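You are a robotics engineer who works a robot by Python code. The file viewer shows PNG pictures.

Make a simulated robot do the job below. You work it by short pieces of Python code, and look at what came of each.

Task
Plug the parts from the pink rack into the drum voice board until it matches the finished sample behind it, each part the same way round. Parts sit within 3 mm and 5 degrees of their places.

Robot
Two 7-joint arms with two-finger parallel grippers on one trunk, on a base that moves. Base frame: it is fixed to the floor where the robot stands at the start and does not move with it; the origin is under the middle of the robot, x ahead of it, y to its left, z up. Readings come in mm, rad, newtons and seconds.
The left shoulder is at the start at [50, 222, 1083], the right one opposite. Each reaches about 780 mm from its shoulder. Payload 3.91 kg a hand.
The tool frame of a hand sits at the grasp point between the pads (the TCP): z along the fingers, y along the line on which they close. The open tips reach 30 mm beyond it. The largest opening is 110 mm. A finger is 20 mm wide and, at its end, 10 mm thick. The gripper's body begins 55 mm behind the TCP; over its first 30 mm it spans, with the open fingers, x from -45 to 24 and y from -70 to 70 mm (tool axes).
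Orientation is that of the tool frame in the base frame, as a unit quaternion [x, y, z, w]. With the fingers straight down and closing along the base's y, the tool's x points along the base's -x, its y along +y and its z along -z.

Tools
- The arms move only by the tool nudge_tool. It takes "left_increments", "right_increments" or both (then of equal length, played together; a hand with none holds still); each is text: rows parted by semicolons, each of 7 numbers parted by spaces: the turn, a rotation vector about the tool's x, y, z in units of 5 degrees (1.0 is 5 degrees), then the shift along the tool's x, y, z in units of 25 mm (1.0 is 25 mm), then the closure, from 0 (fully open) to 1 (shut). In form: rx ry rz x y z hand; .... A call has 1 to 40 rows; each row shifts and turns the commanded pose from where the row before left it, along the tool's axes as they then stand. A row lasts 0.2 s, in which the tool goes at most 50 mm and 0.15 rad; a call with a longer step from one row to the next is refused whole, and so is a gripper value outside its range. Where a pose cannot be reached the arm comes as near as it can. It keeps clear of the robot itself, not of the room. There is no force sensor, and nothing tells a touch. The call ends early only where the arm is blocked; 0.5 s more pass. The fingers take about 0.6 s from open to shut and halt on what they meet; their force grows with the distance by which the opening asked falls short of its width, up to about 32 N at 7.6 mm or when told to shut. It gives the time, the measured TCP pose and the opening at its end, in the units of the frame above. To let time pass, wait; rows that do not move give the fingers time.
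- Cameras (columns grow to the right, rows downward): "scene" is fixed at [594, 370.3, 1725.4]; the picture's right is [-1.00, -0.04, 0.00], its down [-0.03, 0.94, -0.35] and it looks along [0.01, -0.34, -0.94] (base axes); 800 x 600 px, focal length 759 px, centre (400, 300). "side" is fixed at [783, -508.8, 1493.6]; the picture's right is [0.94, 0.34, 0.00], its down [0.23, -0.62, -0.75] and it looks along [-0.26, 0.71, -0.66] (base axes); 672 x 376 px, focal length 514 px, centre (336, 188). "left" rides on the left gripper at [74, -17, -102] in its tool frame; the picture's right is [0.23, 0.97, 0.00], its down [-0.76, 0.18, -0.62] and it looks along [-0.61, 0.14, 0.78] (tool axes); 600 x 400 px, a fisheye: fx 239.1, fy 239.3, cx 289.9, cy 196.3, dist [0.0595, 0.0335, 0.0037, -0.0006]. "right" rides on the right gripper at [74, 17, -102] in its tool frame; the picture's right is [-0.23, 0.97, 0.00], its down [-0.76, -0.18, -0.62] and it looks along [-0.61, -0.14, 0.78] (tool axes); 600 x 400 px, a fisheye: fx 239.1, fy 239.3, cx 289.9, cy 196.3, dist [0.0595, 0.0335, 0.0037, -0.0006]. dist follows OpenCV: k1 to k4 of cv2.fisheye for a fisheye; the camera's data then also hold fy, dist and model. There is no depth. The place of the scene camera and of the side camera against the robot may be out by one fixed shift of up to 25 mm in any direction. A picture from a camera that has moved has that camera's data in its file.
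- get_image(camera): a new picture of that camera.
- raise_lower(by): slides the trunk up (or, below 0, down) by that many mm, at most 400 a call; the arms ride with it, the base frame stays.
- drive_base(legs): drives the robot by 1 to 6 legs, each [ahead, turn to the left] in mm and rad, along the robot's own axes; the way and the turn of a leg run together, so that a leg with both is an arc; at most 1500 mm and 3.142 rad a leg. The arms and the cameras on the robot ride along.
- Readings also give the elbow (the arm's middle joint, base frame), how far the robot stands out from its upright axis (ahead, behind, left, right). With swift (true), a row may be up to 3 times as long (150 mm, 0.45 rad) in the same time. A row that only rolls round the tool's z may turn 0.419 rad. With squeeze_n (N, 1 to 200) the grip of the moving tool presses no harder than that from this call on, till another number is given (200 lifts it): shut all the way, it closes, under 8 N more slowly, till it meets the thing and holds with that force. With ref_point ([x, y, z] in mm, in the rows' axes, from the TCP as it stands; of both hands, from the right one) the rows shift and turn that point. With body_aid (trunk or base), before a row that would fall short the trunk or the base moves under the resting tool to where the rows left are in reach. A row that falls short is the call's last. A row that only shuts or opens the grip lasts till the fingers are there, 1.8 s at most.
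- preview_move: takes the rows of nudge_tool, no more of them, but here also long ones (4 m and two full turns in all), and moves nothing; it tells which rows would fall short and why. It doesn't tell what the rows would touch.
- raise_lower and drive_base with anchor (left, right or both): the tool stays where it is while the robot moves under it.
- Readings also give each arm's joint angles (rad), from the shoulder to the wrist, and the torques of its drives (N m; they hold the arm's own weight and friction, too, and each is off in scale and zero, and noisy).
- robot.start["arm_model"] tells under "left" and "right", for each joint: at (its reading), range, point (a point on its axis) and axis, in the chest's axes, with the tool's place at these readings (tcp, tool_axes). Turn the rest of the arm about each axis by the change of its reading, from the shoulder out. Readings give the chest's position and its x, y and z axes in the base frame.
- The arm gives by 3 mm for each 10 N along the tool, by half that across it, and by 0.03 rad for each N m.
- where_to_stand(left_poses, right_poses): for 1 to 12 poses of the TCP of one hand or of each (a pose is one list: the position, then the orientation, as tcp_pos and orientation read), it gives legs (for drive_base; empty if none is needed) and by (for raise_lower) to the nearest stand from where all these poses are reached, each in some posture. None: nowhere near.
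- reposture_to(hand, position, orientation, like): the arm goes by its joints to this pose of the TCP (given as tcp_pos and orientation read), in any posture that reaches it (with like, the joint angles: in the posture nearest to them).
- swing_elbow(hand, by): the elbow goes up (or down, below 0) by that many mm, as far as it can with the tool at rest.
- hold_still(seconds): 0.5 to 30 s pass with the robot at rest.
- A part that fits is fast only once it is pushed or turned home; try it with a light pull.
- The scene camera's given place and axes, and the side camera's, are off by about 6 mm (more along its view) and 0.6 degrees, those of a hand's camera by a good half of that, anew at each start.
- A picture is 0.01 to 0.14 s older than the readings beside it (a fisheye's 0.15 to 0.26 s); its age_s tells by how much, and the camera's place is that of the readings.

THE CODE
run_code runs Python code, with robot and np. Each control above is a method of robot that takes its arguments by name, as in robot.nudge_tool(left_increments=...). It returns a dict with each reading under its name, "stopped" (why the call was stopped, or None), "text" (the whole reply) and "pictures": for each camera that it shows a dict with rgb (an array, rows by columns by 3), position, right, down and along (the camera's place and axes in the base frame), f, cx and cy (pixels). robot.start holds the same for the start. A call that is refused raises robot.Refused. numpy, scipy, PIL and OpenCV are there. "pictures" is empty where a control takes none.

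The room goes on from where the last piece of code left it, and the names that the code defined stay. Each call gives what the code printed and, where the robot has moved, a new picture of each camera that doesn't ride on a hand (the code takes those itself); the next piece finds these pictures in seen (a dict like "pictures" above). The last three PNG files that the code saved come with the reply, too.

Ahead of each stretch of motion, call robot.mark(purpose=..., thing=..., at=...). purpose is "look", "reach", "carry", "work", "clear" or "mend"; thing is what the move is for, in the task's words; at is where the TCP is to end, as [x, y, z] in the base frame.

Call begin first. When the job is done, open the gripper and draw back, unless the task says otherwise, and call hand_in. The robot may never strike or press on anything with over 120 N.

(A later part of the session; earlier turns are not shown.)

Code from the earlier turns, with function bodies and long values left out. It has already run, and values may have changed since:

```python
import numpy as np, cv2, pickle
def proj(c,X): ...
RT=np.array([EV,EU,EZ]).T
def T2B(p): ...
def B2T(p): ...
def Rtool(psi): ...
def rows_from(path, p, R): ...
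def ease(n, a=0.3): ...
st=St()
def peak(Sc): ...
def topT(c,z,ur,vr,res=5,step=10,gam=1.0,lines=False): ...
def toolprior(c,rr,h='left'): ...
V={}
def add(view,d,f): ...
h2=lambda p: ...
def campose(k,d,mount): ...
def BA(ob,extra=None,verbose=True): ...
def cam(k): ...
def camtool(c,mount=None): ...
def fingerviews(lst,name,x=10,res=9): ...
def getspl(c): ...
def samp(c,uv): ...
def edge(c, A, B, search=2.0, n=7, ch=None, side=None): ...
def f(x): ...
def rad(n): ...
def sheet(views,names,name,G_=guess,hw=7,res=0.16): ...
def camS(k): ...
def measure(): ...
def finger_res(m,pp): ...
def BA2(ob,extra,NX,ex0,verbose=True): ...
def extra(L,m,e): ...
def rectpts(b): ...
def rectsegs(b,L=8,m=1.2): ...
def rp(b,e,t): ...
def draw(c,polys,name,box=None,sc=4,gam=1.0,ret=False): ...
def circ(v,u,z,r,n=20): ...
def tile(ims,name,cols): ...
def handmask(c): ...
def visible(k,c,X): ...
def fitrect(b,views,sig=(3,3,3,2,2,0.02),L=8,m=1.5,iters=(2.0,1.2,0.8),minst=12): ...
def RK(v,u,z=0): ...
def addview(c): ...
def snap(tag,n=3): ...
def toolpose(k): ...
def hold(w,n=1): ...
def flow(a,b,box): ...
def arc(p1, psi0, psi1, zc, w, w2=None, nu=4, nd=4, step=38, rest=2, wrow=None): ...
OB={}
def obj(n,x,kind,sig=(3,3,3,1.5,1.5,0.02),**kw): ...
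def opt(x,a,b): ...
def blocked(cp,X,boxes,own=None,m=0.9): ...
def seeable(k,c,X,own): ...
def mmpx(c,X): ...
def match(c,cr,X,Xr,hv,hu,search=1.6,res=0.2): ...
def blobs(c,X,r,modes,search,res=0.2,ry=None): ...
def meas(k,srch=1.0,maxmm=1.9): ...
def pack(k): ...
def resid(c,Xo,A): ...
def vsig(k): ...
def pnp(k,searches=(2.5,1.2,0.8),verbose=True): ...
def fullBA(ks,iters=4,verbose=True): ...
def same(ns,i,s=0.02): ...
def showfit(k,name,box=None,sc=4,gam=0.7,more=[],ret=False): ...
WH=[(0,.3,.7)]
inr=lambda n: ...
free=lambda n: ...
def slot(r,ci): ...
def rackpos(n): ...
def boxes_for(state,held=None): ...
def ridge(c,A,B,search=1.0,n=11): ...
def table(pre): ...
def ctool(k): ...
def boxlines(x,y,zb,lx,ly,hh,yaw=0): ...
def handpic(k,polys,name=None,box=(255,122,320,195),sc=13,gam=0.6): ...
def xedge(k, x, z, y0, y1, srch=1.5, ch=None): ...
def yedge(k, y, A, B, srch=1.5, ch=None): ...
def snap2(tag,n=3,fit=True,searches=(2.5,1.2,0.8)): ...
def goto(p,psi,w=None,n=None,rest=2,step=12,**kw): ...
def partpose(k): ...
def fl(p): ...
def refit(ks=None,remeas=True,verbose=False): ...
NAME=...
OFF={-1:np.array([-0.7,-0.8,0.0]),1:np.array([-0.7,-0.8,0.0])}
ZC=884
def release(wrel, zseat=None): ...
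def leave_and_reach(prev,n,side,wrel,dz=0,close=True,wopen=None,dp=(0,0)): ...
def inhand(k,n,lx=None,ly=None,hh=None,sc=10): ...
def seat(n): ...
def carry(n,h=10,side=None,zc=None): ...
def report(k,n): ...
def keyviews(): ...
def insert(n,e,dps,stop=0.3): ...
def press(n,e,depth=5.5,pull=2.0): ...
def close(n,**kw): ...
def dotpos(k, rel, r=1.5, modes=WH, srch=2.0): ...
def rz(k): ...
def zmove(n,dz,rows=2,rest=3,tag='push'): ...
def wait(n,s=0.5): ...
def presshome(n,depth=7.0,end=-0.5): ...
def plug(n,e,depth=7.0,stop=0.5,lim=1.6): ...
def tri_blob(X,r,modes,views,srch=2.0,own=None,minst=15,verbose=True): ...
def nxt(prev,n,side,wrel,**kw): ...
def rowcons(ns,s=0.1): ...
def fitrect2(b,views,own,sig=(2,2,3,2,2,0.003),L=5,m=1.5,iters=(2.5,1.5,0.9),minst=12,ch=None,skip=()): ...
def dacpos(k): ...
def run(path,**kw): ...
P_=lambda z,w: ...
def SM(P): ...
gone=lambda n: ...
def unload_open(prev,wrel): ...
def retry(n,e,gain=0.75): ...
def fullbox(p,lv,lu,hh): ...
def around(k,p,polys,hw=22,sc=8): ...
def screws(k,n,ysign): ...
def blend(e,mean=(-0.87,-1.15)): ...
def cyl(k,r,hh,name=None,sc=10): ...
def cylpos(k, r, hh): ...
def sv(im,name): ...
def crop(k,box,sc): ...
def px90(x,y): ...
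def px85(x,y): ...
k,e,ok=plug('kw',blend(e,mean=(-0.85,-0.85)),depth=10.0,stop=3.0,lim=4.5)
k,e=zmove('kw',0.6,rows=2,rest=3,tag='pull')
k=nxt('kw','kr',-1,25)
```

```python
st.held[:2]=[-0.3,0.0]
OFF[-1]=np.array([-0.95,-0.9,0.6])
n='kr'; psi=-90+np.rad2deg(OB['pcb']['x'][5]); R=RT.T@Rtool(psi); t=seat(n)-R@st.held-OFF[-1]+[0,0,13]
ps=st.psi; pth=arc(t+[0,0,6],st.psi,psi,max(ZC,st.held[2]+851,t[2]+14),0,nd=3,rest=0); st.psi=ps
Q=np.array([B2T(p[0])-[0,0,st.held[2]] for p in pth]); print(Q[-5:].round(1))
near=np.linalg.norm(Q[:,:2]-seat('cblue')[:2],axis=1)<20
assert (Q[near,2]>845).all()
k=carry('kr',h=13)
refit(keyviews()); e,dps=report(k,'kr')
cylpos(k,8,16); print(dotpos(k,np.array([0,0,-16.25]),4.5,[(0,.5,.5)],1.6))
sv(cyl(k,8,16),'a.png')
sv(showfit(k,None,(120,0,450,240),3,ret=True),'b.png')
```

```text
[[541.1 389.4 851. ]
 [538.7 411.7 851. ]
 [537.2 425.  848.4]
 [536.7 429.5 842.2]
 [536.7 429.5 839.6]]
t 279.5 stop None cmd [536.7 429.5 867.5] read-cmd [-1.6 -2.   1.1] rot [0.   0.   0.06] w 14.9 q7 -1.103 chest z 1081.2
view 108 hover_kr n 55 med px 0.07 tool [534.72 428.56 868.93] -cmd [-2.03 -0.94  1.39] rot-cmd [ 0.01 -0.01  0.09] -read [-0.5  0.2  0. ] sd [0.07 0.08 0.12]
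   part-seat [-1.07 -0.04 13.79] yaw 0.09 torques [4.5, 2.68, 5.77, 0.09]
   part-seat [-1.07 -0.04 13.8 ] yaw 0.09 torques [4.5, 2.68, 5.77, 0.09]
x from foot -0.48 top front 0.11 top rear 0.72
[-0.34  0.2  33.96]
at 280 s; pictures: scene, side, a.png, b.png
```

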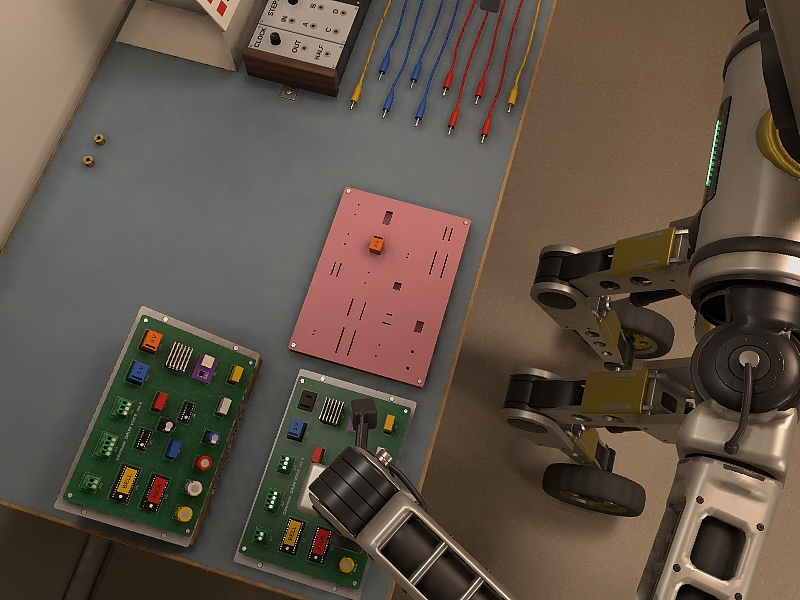

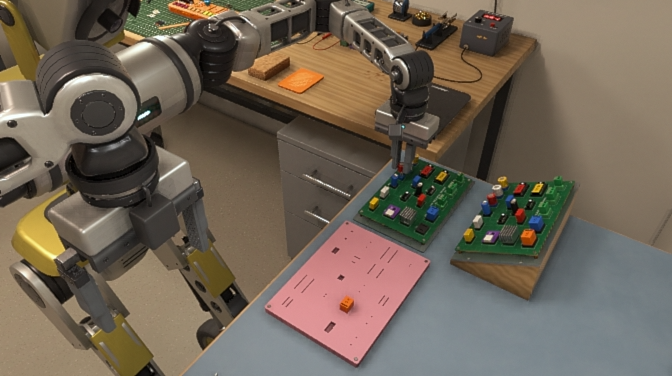

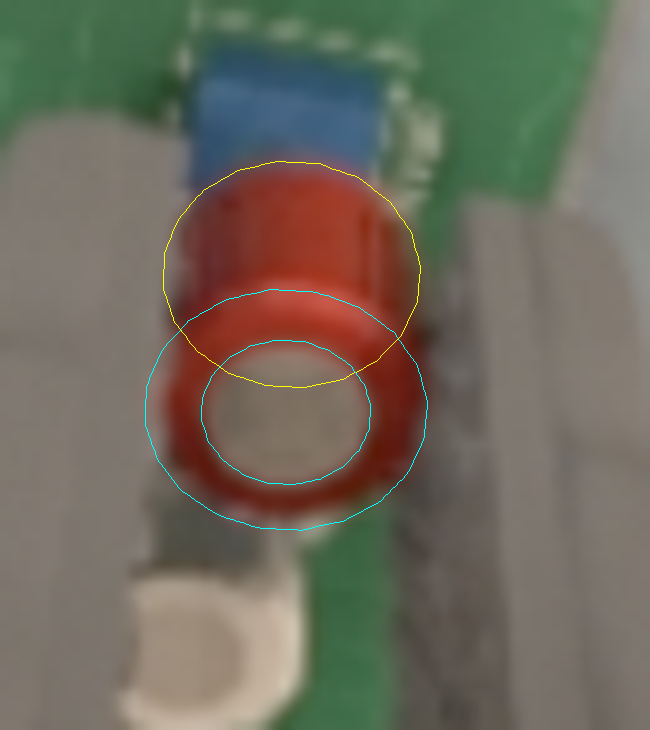

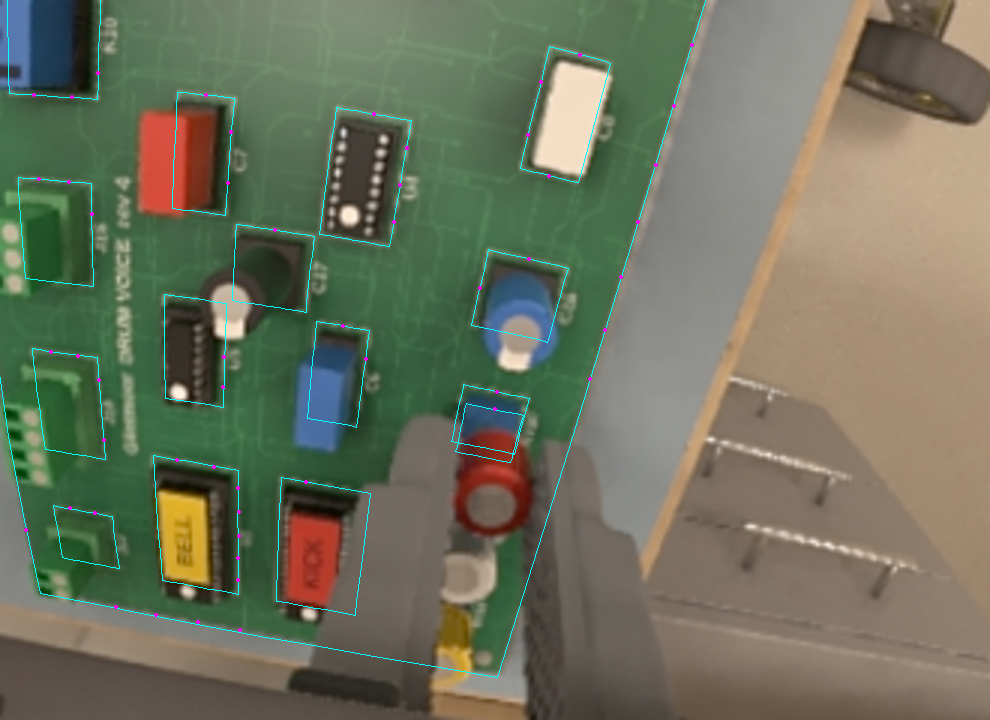

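```python
k,e,ok=plug('kr',blend(e,mean=(-1.1,-0.9)),depth=10.0,stop=3.0,lim=4.5)
print(ok,e); cylpos(k,8,16)
sv(cyl(k,8,16),'a.png')
```

```text
t 281.0 stop None cmd [537.2 429.5 857.4] read-cmd [-1.3 -0.4  0.8] rot [0.   0.   0.06] w 14.9 q7 -1.105 chest z 1081.2
view 109 in_kr n 55 med px 0.06 tool [535.76 428.7  858.17] -cmd [-1.42 -0.81  0.77] rot-cmd [-0.03 -0.    0.09] -read [ 0.  -0.2 -0.7] sd [0.06 0.07 0.11]
   part-seat [-0.06  0.1   3.03] yaw 0.09 torques [4.51, 3.04, 5.88, 0.19]
t 282.3 stop None cmd [537.2 429.5 845.1] read-cmd [-1.  -1.  10.8] rot [ 0.18 -0.14  0.22] w 14.9 q7 -1.103 chest z 1081.1
view 110 push_kr n 51 med px 0.04 tool [535.84 428.62 854.78] -cmd [-1.35 -0.89  9.63] rot-cmd [ 0.07 -0.16  0.19] -read [-0.2 -0.2 -0.9] sd [0.06 0.07 0.11]
   part-seat [ 0.11  0.08 -0.37] yaw 0.19 torques [0.28, 1.57, 0.76, -0.39]
True [ 0.1128  0.0797 -0.3658]
x from foot -0.49 top front 0.14 top rear -0.31
at 282 s; pictures: scene, side, a.png
```

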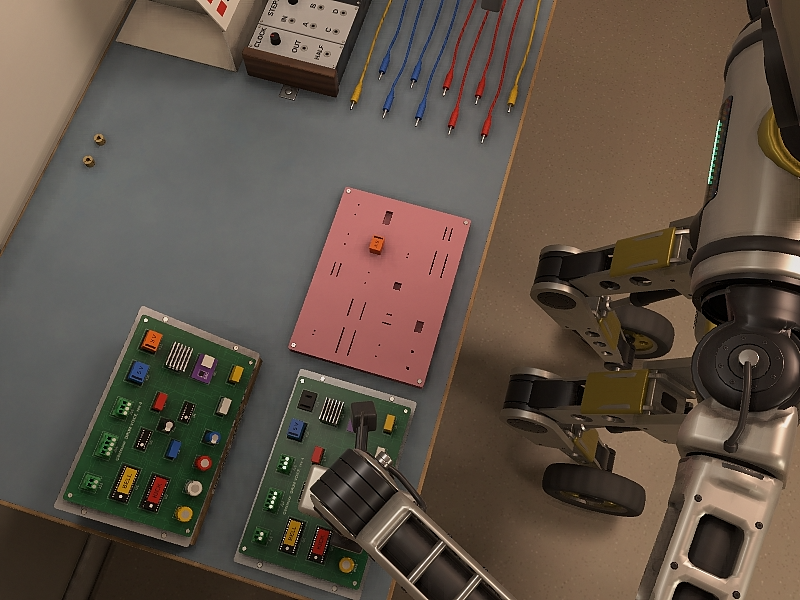

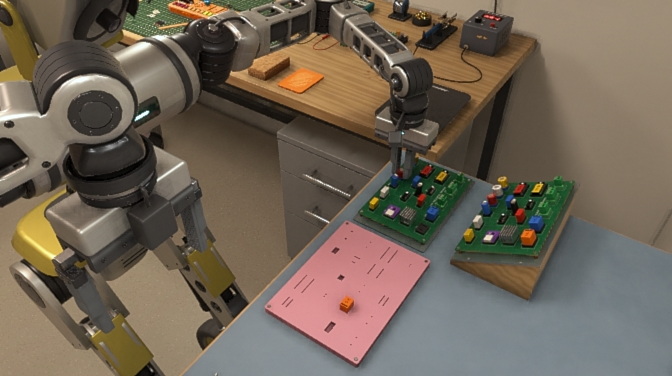

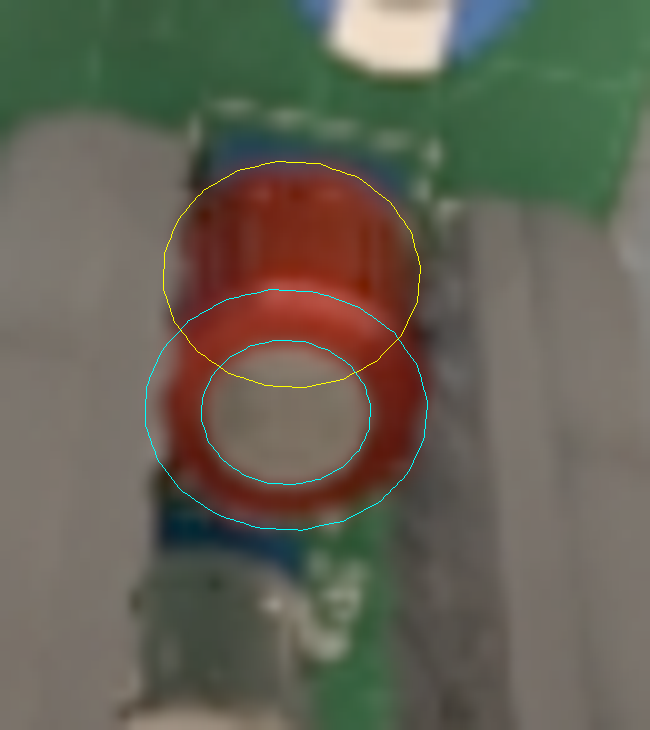

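```python
robot.mark(purpose='work',thing=NAME['kr']+': light pull to try it',at=fl(B2T(st.p)+[0,0,10.4]))
k,e=zmove('kr',0.7,rows=2,rest=3,tag='pull')
print(OB['s_orelay']['x'],OB['s_sink']['x'],OB['h_orelay0']['x'],OB['h_orelay1']['x'],OB['h_brelay0']['x'],OB['h_brelay1']['x'],OB['s_brelay']['x'])
print(OB['p_orelay']['x'],rackpos('orelay'))
sv(np.hstack([crop(89,(170,20,290,160),6),crop(93,(160,60,280,200),6)]),'a.png')
```

```text
t 283.4 stop None cmd [537.2 429.5 855.5] read-cmd [-0.9 -0.7  0.5] rot [-0.07 -0.09  0.06] w 14.9 q7 -1.105 chest z 1080.8
view 111 pull_kr n 50 med px 0.05 tool [535.99 428.86 854.78] -cmd [-1.2  -0.65 -0.69] rot-cmd [-0.13 -0.08  0.11] -read [-0.1 -0.7 -0.8] sd [0.06 0.07 0.11]
   part-seat [ 0.22  0.2  -0.36] yaw 0.11 torques [4.62, 3.84, 6.02, -0.31]
   readings z - seat 0.63
[639.947  321.3664 818.9639  17.984   22.9873   0.0013] [605.974  327.2881 818.9639  17.9303  28.0673   0.0013] [639.9539 316.3126 818.9483   0.       0.       0.    ] [638.9    326.8    818.9638   0.       0.       0.    ] [638.8    352.2    818.9541   0.       0.       0.    ] [638.8    364.4    818.9541   0.       0.       0.    ] [639.863  359.2839 818.9542  17.9867  22.9881   0.0013]
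[619.2843 100.6318 827.244   14.7794  19.7431  -0.0031] [619.3626 100.6524 812.5154]
at 283 s; pictures: scene, side, a.png
```

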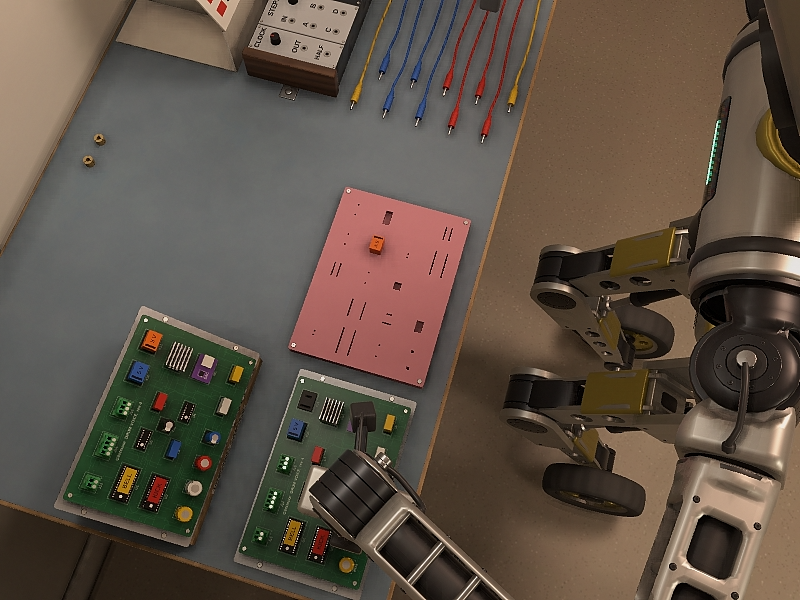

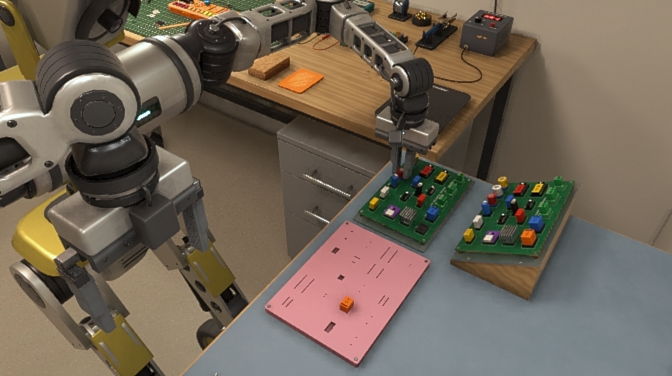

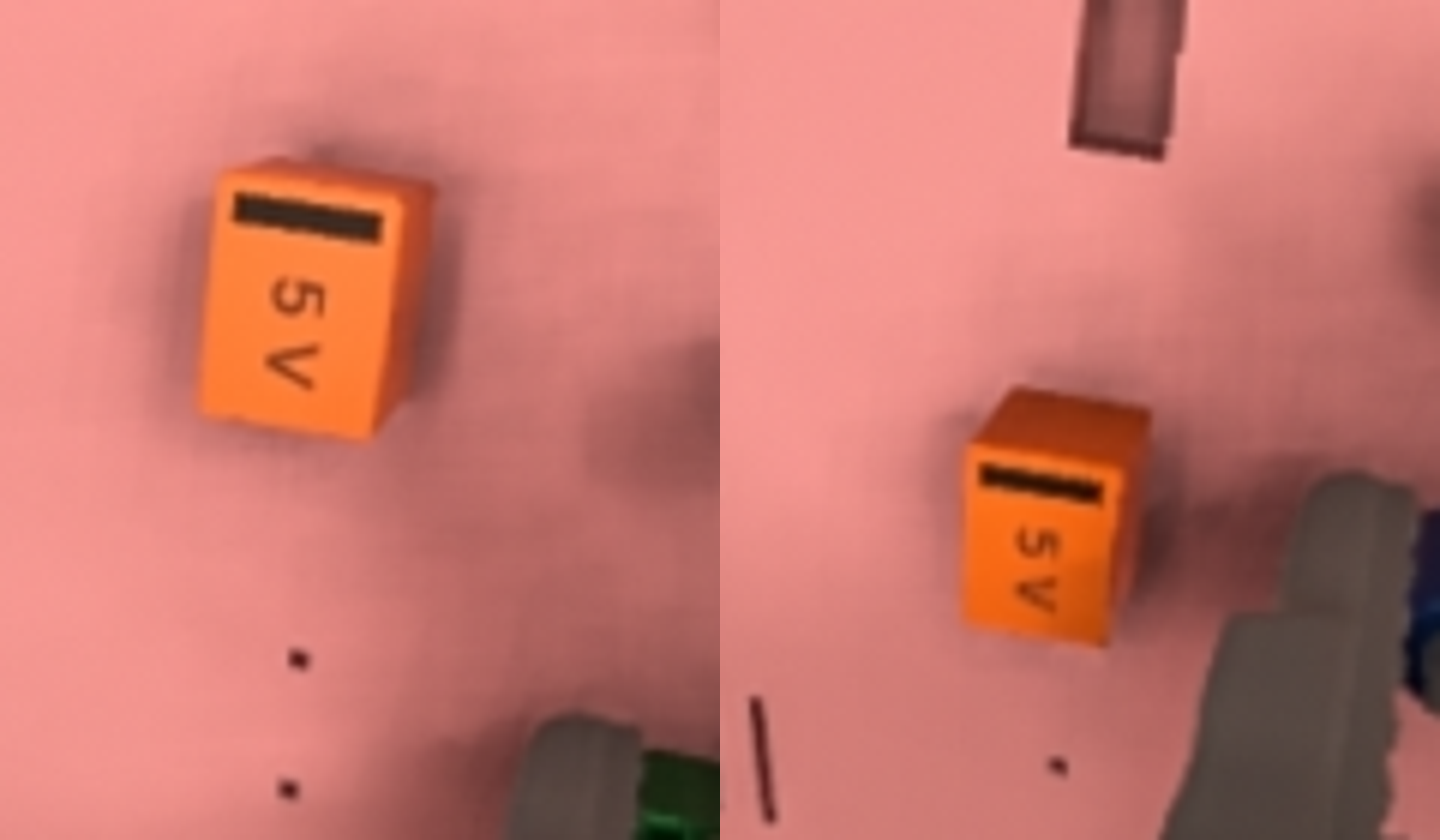

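```python
print(OFF)
OFF[-1]=np.array([-0.5,-0.4,0.6])
k=nxt('kr','orelay',-1,24.5,dz=1.0)
print(st.held)
sv(inhand(k,'orelay'),'a.png')
```

```text
{-1: array([-0.95, -0.9 ,  0.6 ]), 1: array([-0.5, -0.9,  0.9])}
t 284.0 stop None cmd [537.2 429.5 855.5] read-cmd [-1.4  0.6  0. ] rot [-0.07 -0.09  0.06] w 24.9 q7 -1.108 chest z 1080.9
t 288.9 stop None cmd [619.9 101.1 846.9] read-cmd [-0.5  0.9  0.5] rot [-0.07 -0.09  0.03] w 13.9 q7 -0.375 chest z 1082.3
view 112 grip_orelay n 53 med px 0.05 tool [619.22 101.86 847.28] -cmd [-0.65  0.81  0.37] rot-cmd [-0.14 -0.13  0.08] -read [-0.  -0.2 -0.3] sd [0.08 0.05 0.08]
slot in tool frame [ 1.13 -0.06 34.77]
[ 1.127   0.     34.7685]
x from bottom front 1.36 top front nan top rear 0.84 | y sides -7.30 7.60 mid 0.15
at 289 s; pictures: scene, side, a.png
```

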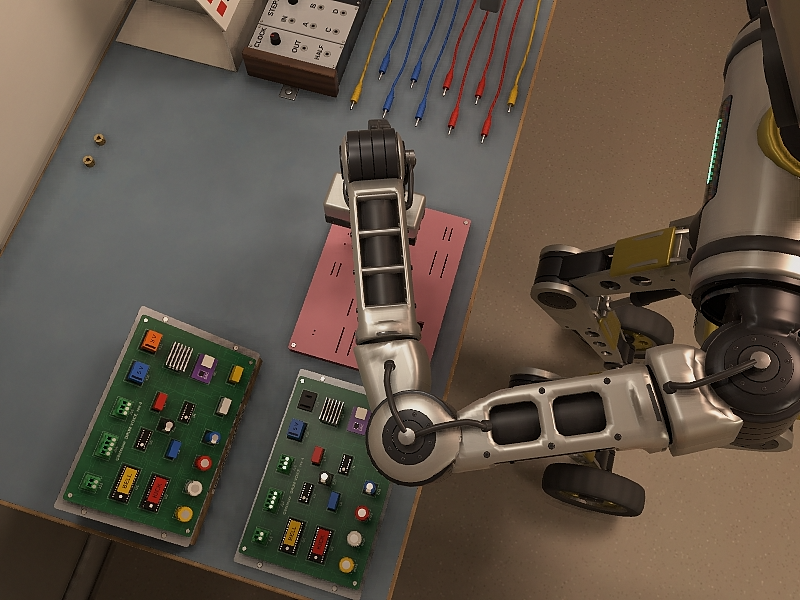

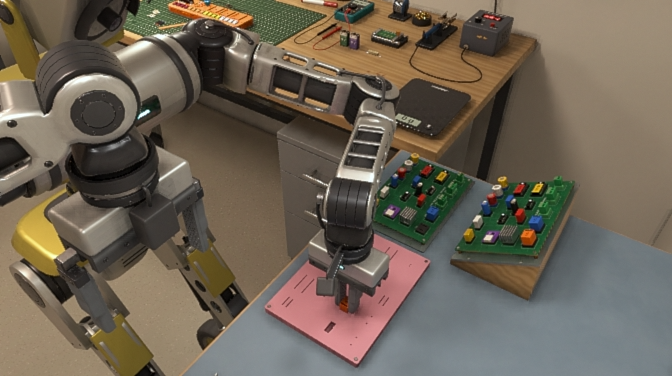

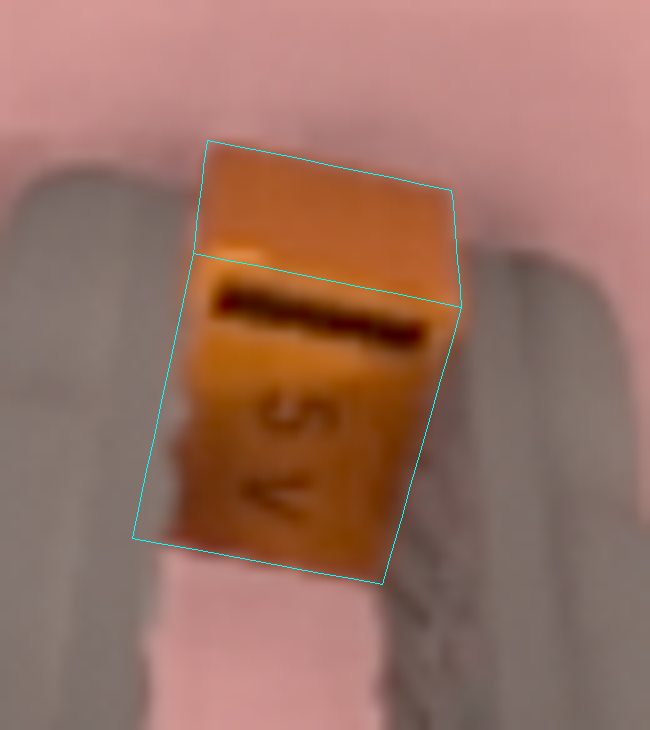

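```python
st.held[0]=1.1
OFF[1]=np.array([-0.65,-0.9,0.8])
k=carry('orelay',h=11)
refit(keyviews()); e,dps=report(k,'orelay')
sv(inhand(k,'orelay'),'a.png')
sv(showfit(k,None,(120,0,450,240),3,ret=True),'b.png')
```

```text
t 295.8 stop None cmd [640.6 321.2 863.9] read-cmd [-0.2 -0.4 -0.3] rot [ 0.    0.   -0.03] w 13.9 q7 2.224 chest z 1082.3
view 113 hover_orelay n 49 med px 0.08 tool [639.61 321.04 865.3 ] -cmd [-0.98 -0.13  1.37] rot-cmd [-0.06  0.12  0.11] -read [0.3 0.5 1. ] sd [0.08 0.08 0.12]
   part-seat [-0.41  0.74 11.57] yaw 0.11 torques [8.42, 1.84, 5.94, 0.94]
   part-seat [-0.4   0.7  11.51] yaw 0.11 torques [8.42, 1.84, 5.94, 0.94]
x from bottom front 1.55 top front 0.16 top rear 0.90 | y sides -7.72 7.21 mid -0.25
at 296 s; pictures: scene, side, a.png, b.png
```

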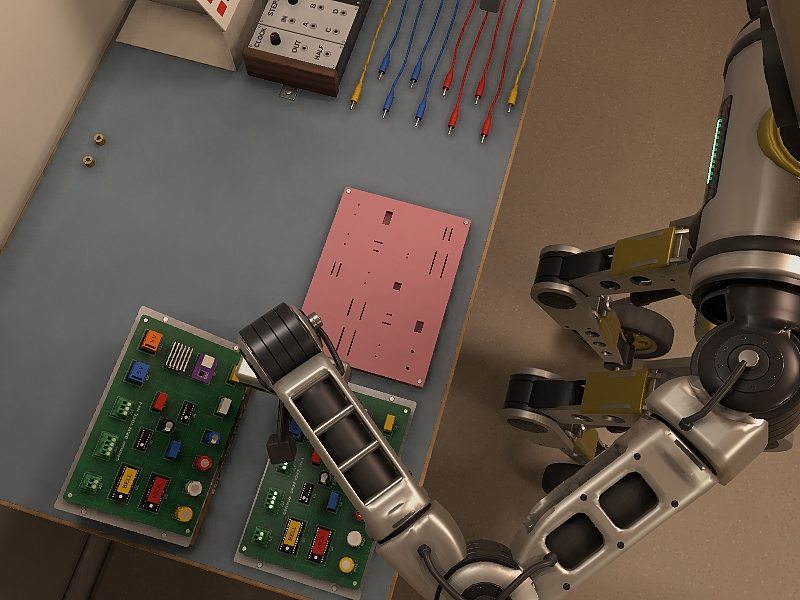

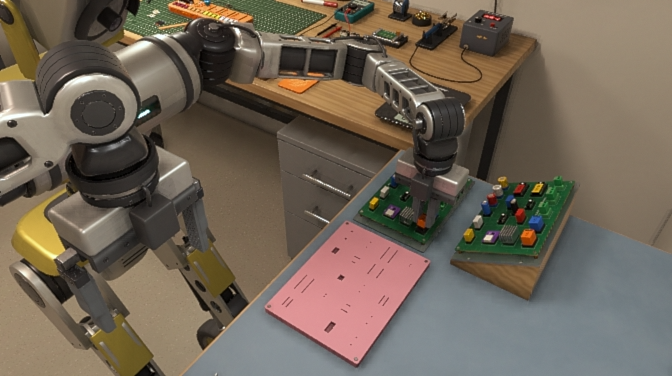

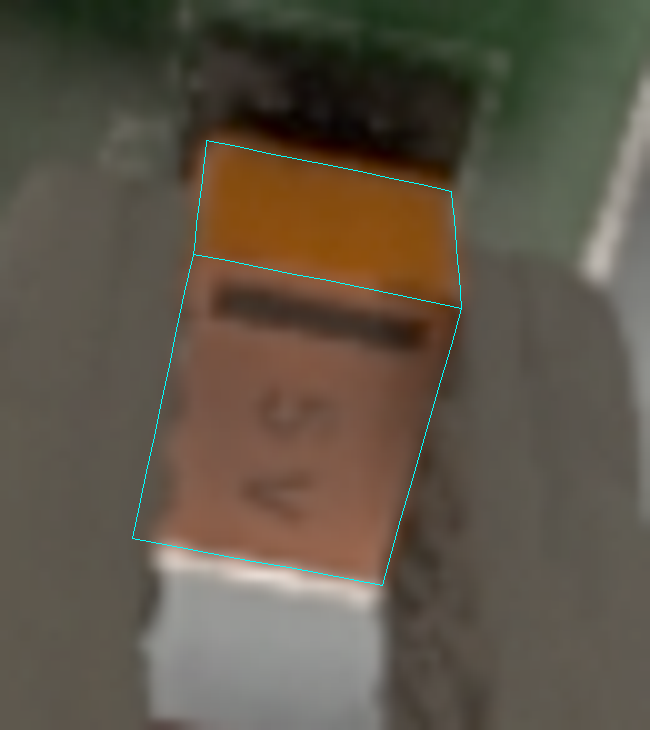

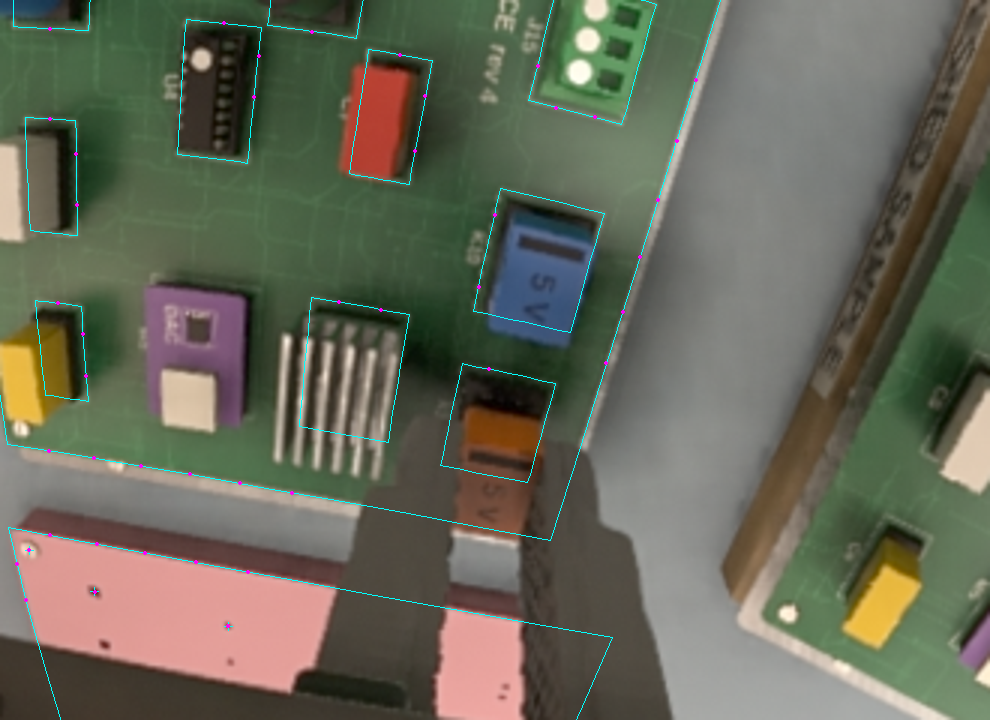

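```python
st.held[0]=1.2
e,dps=report(k,'orelay')
k,e,ok=plug('orelay',blend(e,mean=(-0.75,-0.6)),depth=10.0,lim=1.8)
print(ok,e)
sv(inhand(k,'orelay'),'a.png')
sv(showfit(k,None,(200,80,340,200),7,ret=True),'b.png')
```

```text
part-seat [-0.4   0.8  11.51] yaw 0.11 torques [8.42, 1.84, 5.94, 0.94]
t 297.3 stop None cmd [640.9 320.6 853.5] read-cmd [-0.9  0.   0.1] rot [ 0.07  0.09 -0.03] w 13.9 q7 2.224 chest z 1082.2
view 114 in_orelay n 52 med px 0.08 tool [639.8  320.07 855.48] -cmd [-1.13 -0.48  1.94] rot-cmd [0.05 0.12 0.12] -read [ 0.2 -0.2  2.2] sd [0.06 0.07 0.11]
   part-seat [-0.21 -0.05  1.73] yaw 0.12 torques [8.06, 2.1, 5.57, 1.48]
t 298.6 stop None cmd [640.9 320.6 843.8] read-cmd [-0.9  0.2  9.8] rot [ 0.02 -0.16  0.06] w 13.9 q7 2.222 chest z 1083.4
view 115 push_orelay n 51 med px 0.08 tool [639.89 320.36 853.81] -cmd [-1.04 -0.19 10.06] rot-cmd [ 0.04 -0.15  0.13] -read [ 0.2 -0.3 -0.7] sd [0.06 0.07 0.11]
   part-seat [0.05 0.23 0.06] yaw 0.13 torques [2.63, 1.28, 0.89, 0.3]
True [0.0455 0.2347 0.0555]
x from bottom front 1.54 top front nan top rear 0.92 | y sides -7.64 7.38 mid -0.13
at 299 s; pictures: scene, side, a.png, b.png
```

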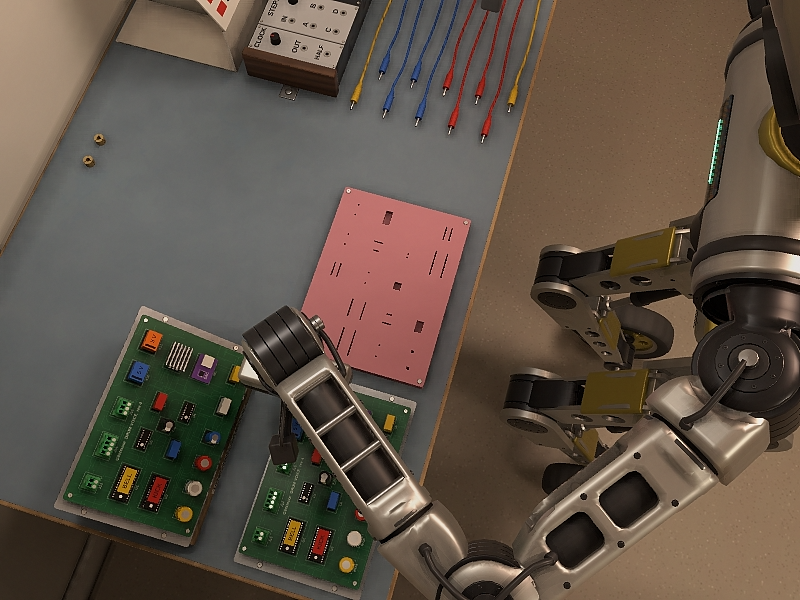

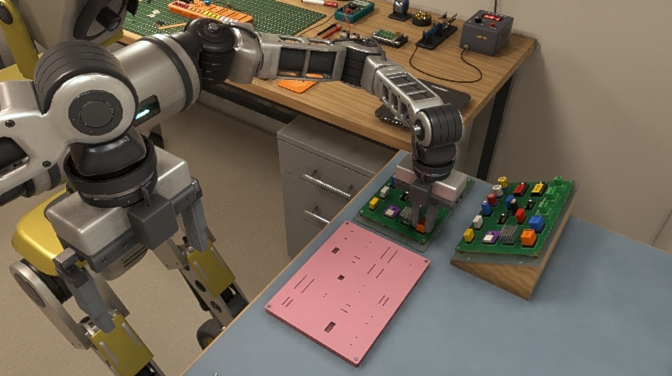

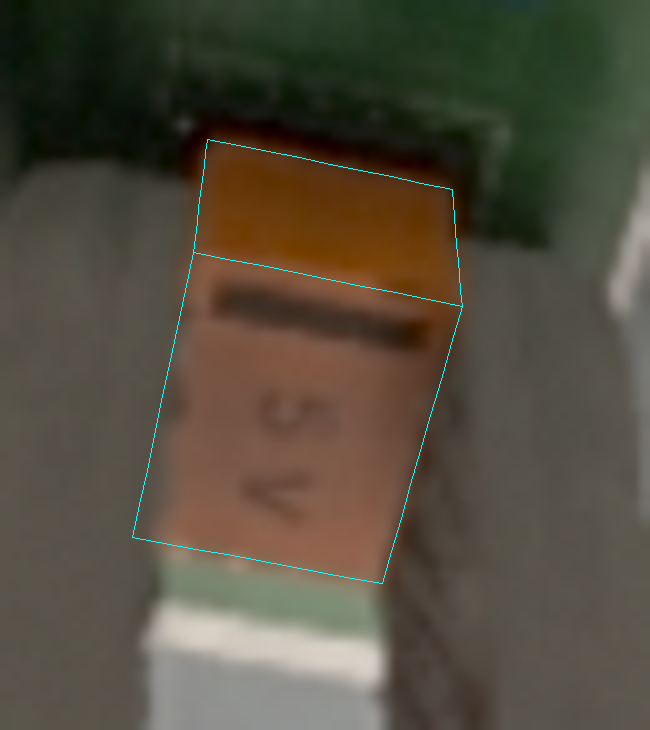

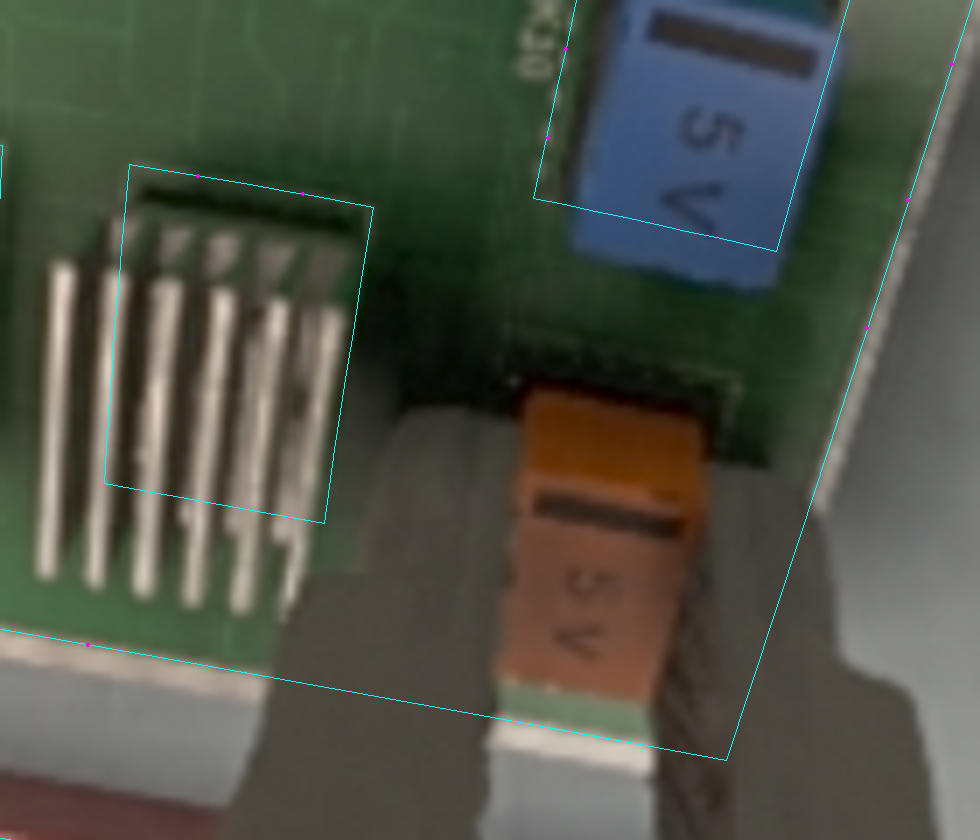

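```python
robot.mark(purpose='work',thing=NAME['orelay']+': light pull to try it',at=fl(B2T(st.p)+[0,0,10.7]))
k,e=zmove('orelay',0.7,rows=2,rest=3,tag='pull')
```

```text
t 299.7 stop None cmd [640.9 320.6 854.5] read-cmd [-0.7  0.2 -0.9] rot [-0.02  0.16 -0.03] w 13.9 q7 2.224 chest z 1082.9
view 116 pull_orelay n 51 med px 0.07 tool [640.05 320.36 853.81] -cmd [-0.88 -0.2  -0.7 ] rot-cmd [0.   0.13 0.09] -read [ 0.3 -0.7 -0.3] sd [0.06 0.06 0.11]
   part-seat [0.03 0.21 0.05] yaw 0.09 torques [10.13, 1.33, 7.33, 1.88]
   readings z - seat 0.38
at 300 s; pictures: scene, side
```

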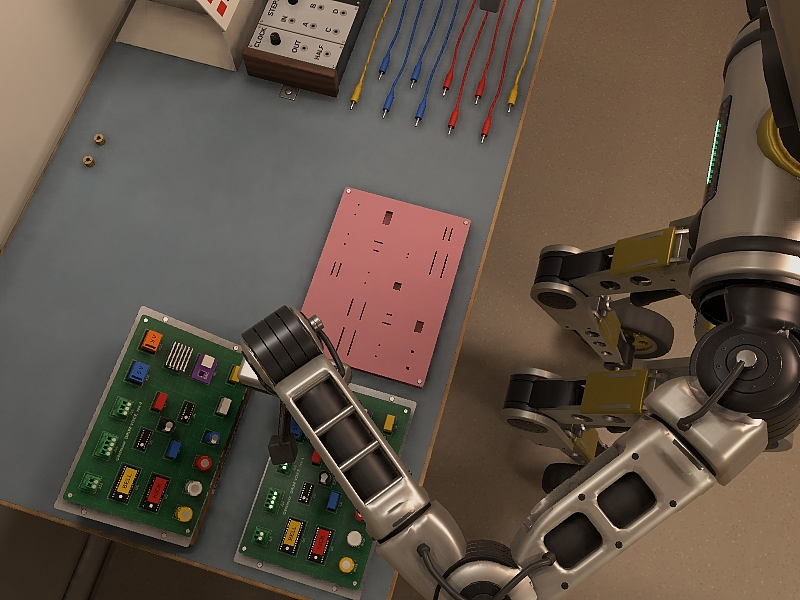

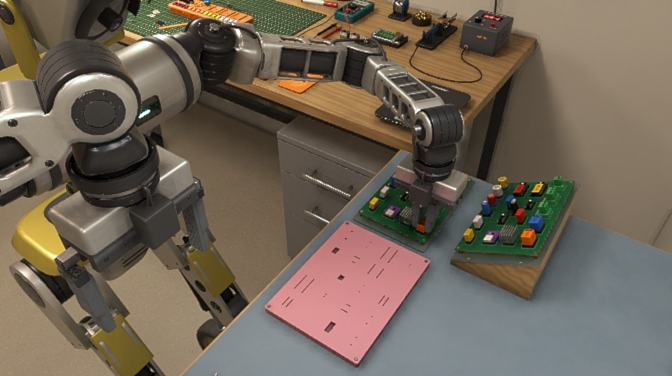

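```python
c=B2T(st.p); print(c, {a:b for a,b in st.r.items() if 'chest' in a or 'elbow' in a})
def backpath(tgt,psi1,wrel=19,wfin=60):
    c=B2T(st.p); path=[]
    N=14; sh=np.r_[np.zeros(3),ease(N-3,0.3)]; su=np.r_[ease(9,0.4),np.ones(N-9)]
    for i in range(N):
        q=c+(np.array(tgt)-c)*sh[i]; q[2]=c[2]+(tgt[2]-c[2])*su[i]
        path.append((T2B(q),Rtool(st.psi+(psi1-st.psi)*sh[i]),wrel if q[2]<c[2]+45 else wfin))
    return path
for tgt,ps in (([450,440,990],90),([440,420,980],70)):
    pth=backpath(tgt,ps)
    print(np.array([B2T(p[0]) for p in pth]).round(0).tolist())
    print(robot.preview_move(left_increments=rows_from(pth,st.p,st.R))['text'])
```

```text
[640.9293 320.5514 854.5079] {'left_elbow': [507.7, 366.9, 1007.1], 'right_elbow': [308.6, -484.3, 1217.5], 'chest position': [181.8, -22.9, 1082.9], 'chest axes': [[0.9703, -0.2419, -0.0003], [0.2419, 0.9703, -0.0005], [0.0004, 0.0004, 1.0]]}
[[641.0, 321.0, 858.0], [641.0, 321.0, 868.0], [641.0, 321.0, 886.0], [637.0, 323.0, 910.0], [626.0, 330.0, 935.0], [607.0, 342.0, 959.0], [583.0, 357.0, 976.0], [558.0, 373.0, 987.0], [533.0, 388.0, 990.0], [508.0, 403.0, 990.0], [484.0, 419.0, 990.0], [465.0, 431.0, 990.0], [454.0, 438.0, 990.0], [450.0, 440.0, 990.0]]
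every row is in reach
[[641.0, 321.0, 858.0], [641.0, 321.0, 867.0], [641.0, 321.0, 883.0], [637.0, 323.0, 906.0], [625.0, 328.0, 929.0], [605.0, 338.0, 951.0], [579.0, 351.0, 967.0], [553.0, 364.0, 977.0], [527.0, 377.0, 980.0], [501.0, 390.0, 980.0], [475.0, 402.0, 980.0], [456.0, 412.0, 980.0], [444.0, 418.0, 980.0], [440.0, 420.0, 980.0]]
every row is in reach
at 300 s; pictures: scene, side
```

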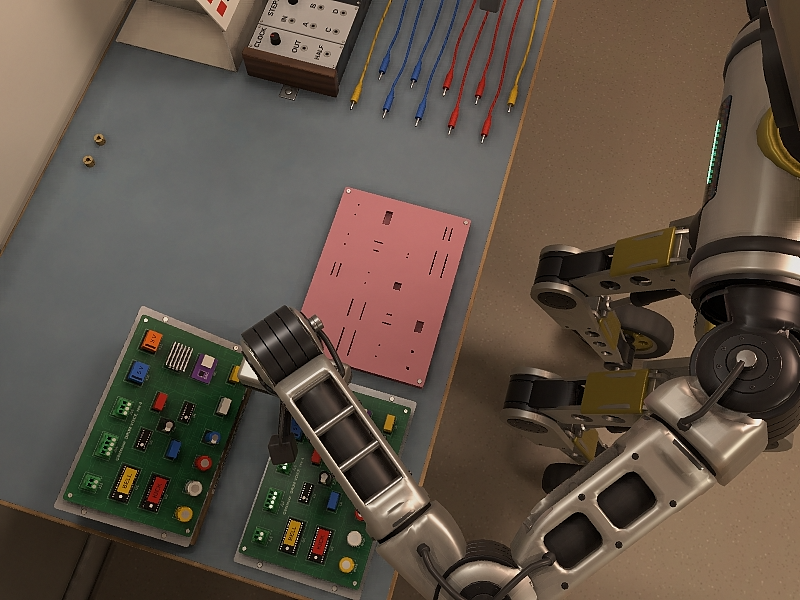

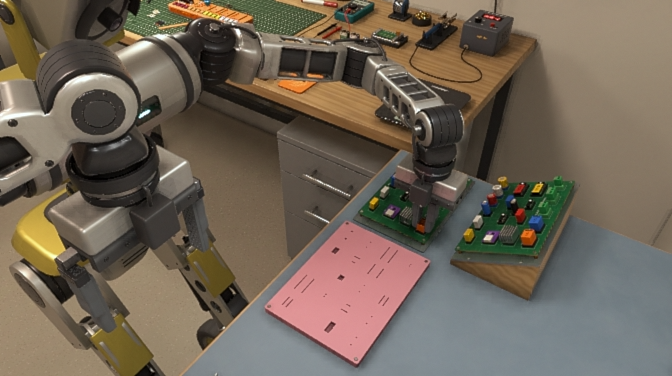

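```python
zr=OB['rack']['x'][2]
ks=[kk for kk in range(84,117) if kk in V and not V[kk]['tag'].startswith(('in','pull'))]
def chk(n,rel,h,r,modes,srch=2.0):
    X=seat(n)+[rel[0],rel[1],h]
    vs=[kk for kk in ks if V[kk]['state'].get(n)=='board']
    try: Y=tri_blob(X,r,modes,vs,srch,own=n,verbose=False)
    except Exception as ex: Y=None; print(ex)
    print(n,'views',len(vs),None if Y is None else (Y-X).round(2))
for n,col in (('bell',None),('kick',None),('chipA',None),('chipD',None)):
    d=OB['d_'+n]['x'][:3]-rackpos(n); print(n,d.round(2))
    chk(n,(0,abs(d[1])),d[2],1.5,WH)
for n in ('t2','t3','t4'):
    m=int(n[1])
    for j in range(m): chk(n,(-2.9,5.08*((m-1)/2-j)),14.08,1.8,[(.7,-.4,.5)],1.4)
for n in ('ky','kr'): chk(n,(0,0),16.0,4.5,[(0,.5,.5)],1.6)
for n in ('cblack','cblue'): chk(n,(0,0),20.6,3.6,[(.7,-.4,.5)],1.4)
table('p_')
```

```text
bell [-0.01 13.97  4.71]
bell views 21 [ 0.09  0.34 -0.2 ]
kick [  0.06 -14.16   4.71]
kick views 21 [-0.03  0.12 -0.03]
chipA [-0.05  6.14  4.75]
chipA views 21 [ 0.04 -0.03 -0.19]
chipD [-0.04  6.15  4.75]
chipD views 21 [ 0.05 -0.15 -0.15]
t2 views 15 [ 0.25  0.48 -0.21]
t2 views 15 [ 0.17  0.33 -0.13]
t3 views 18 [-0.09  0.1   0.26]
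t3 views 18 [-0.01  0.08  0.13]
t3 views 18 [0.05 0.06 0.05]
t4 views 21 [-0.03  0.15  0.22]
t4 views 21 [0.   0.09 0.11]
t4 views 21 [0.01 0.06 0.18]
t4 views 21 [0.02 0.05 0.07]
ky views 9 None
kr views 3 None
cblack views 21 [ 0.02 -0.3   0.46]
cblue views 12 [-0.16 -0.33 -1.45]
p_brelay [577.31 190.1  827.24  14.78  19.74] -0.18 [0.1  0.12 0.15] 24
p_orelay [619.28 100.62 827.24  14.78  19.74] -0.18 [0.09 0.1  0.15] 68
p_fred [577.31 235.14 826.22   8.83  17.64] 0.2 [0.09 0.11 0.15] 36
p_fwhite [619.24 145.56 826.22   8.83  17.64] 0.63 [0.09 0.11 0.15] 30
p_fblue [661.34 100.96 826.22   8.82  17.64] 0.41 [0.1  0.12 0.15] 38
p_fyellow [661.21  55.78 826.22   8.83  17.64] 0.25 [0.15 0.16 0.15] 17
p_dac [619.09 190.17 814.02  22.14  30.62] 0.23 [0.08 0.12 0.23] 72
at 300 s; pictures: none, as the robot has not moved
```

```python
def rectl(cv,cu,z,lv,lu): return np.array([[cv+a*lv/2,cu+b*lu/2,z] for a,b in ((1,1),(1,-1),(-1,-1),(-1,1),(1,1))])
def ov(n,kk,polys,X,half=32,sc=6):
    c=camS(kk); p=proj(c,np.array(X)[None])[0]
    box=(int(p[0])-half,int(p[1])-half,int(p[0])+half,int(p[1])+half)
    return np.array(draw(c,polys,None,box,sc,0.65,True))
rows=[]
def film(n,kk):
    s=seat(n); return ov(n,kk,[rectl(s[0],s[1],s[2]+13.7,8.83,17.64)],s+[0,0,9])
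def rel(n,kk):
    s=seat(n); return ov(n,kk,[rectl(s[0],s[1],s[2]+14.73,14.78,19.74)],s+[0,0,9])
def cy(n,kk,h,r):
    s=seat(n); return ov(n,kk,[circ(s[0],s[1],s[2]+h,r)],s+[0,0,h*0.7])
def dac(kk):
    s=seat('dac'); return ov('dac',kk,[rectl(s[0],s[1],s[2]+1.5,22.14,30.62)],s+[0,0,2],half=32)
r1=np.hstack([film('fred',94),film('fred',108),film('fwhite',85),film('fwhite',113),film('fblue',85)])
r2=np.hstack([film('fyellow',85),film('fyellow',113),film('fblue',90),rel('brelay',94),dac(113)])
r3=np.hstack([cy('cblack',85,20.6,6.25),cy('cblack',108,20.6,6.25),cy('cblue',108,20.6,6.25),cy('cblue',103,20.6,6.25),cy('cblue',110,20.6,6.25)])
sv(np.vstack([r1,r2,r3]),'a.png')
```

```text
at 300 s; pictures: a.png
```

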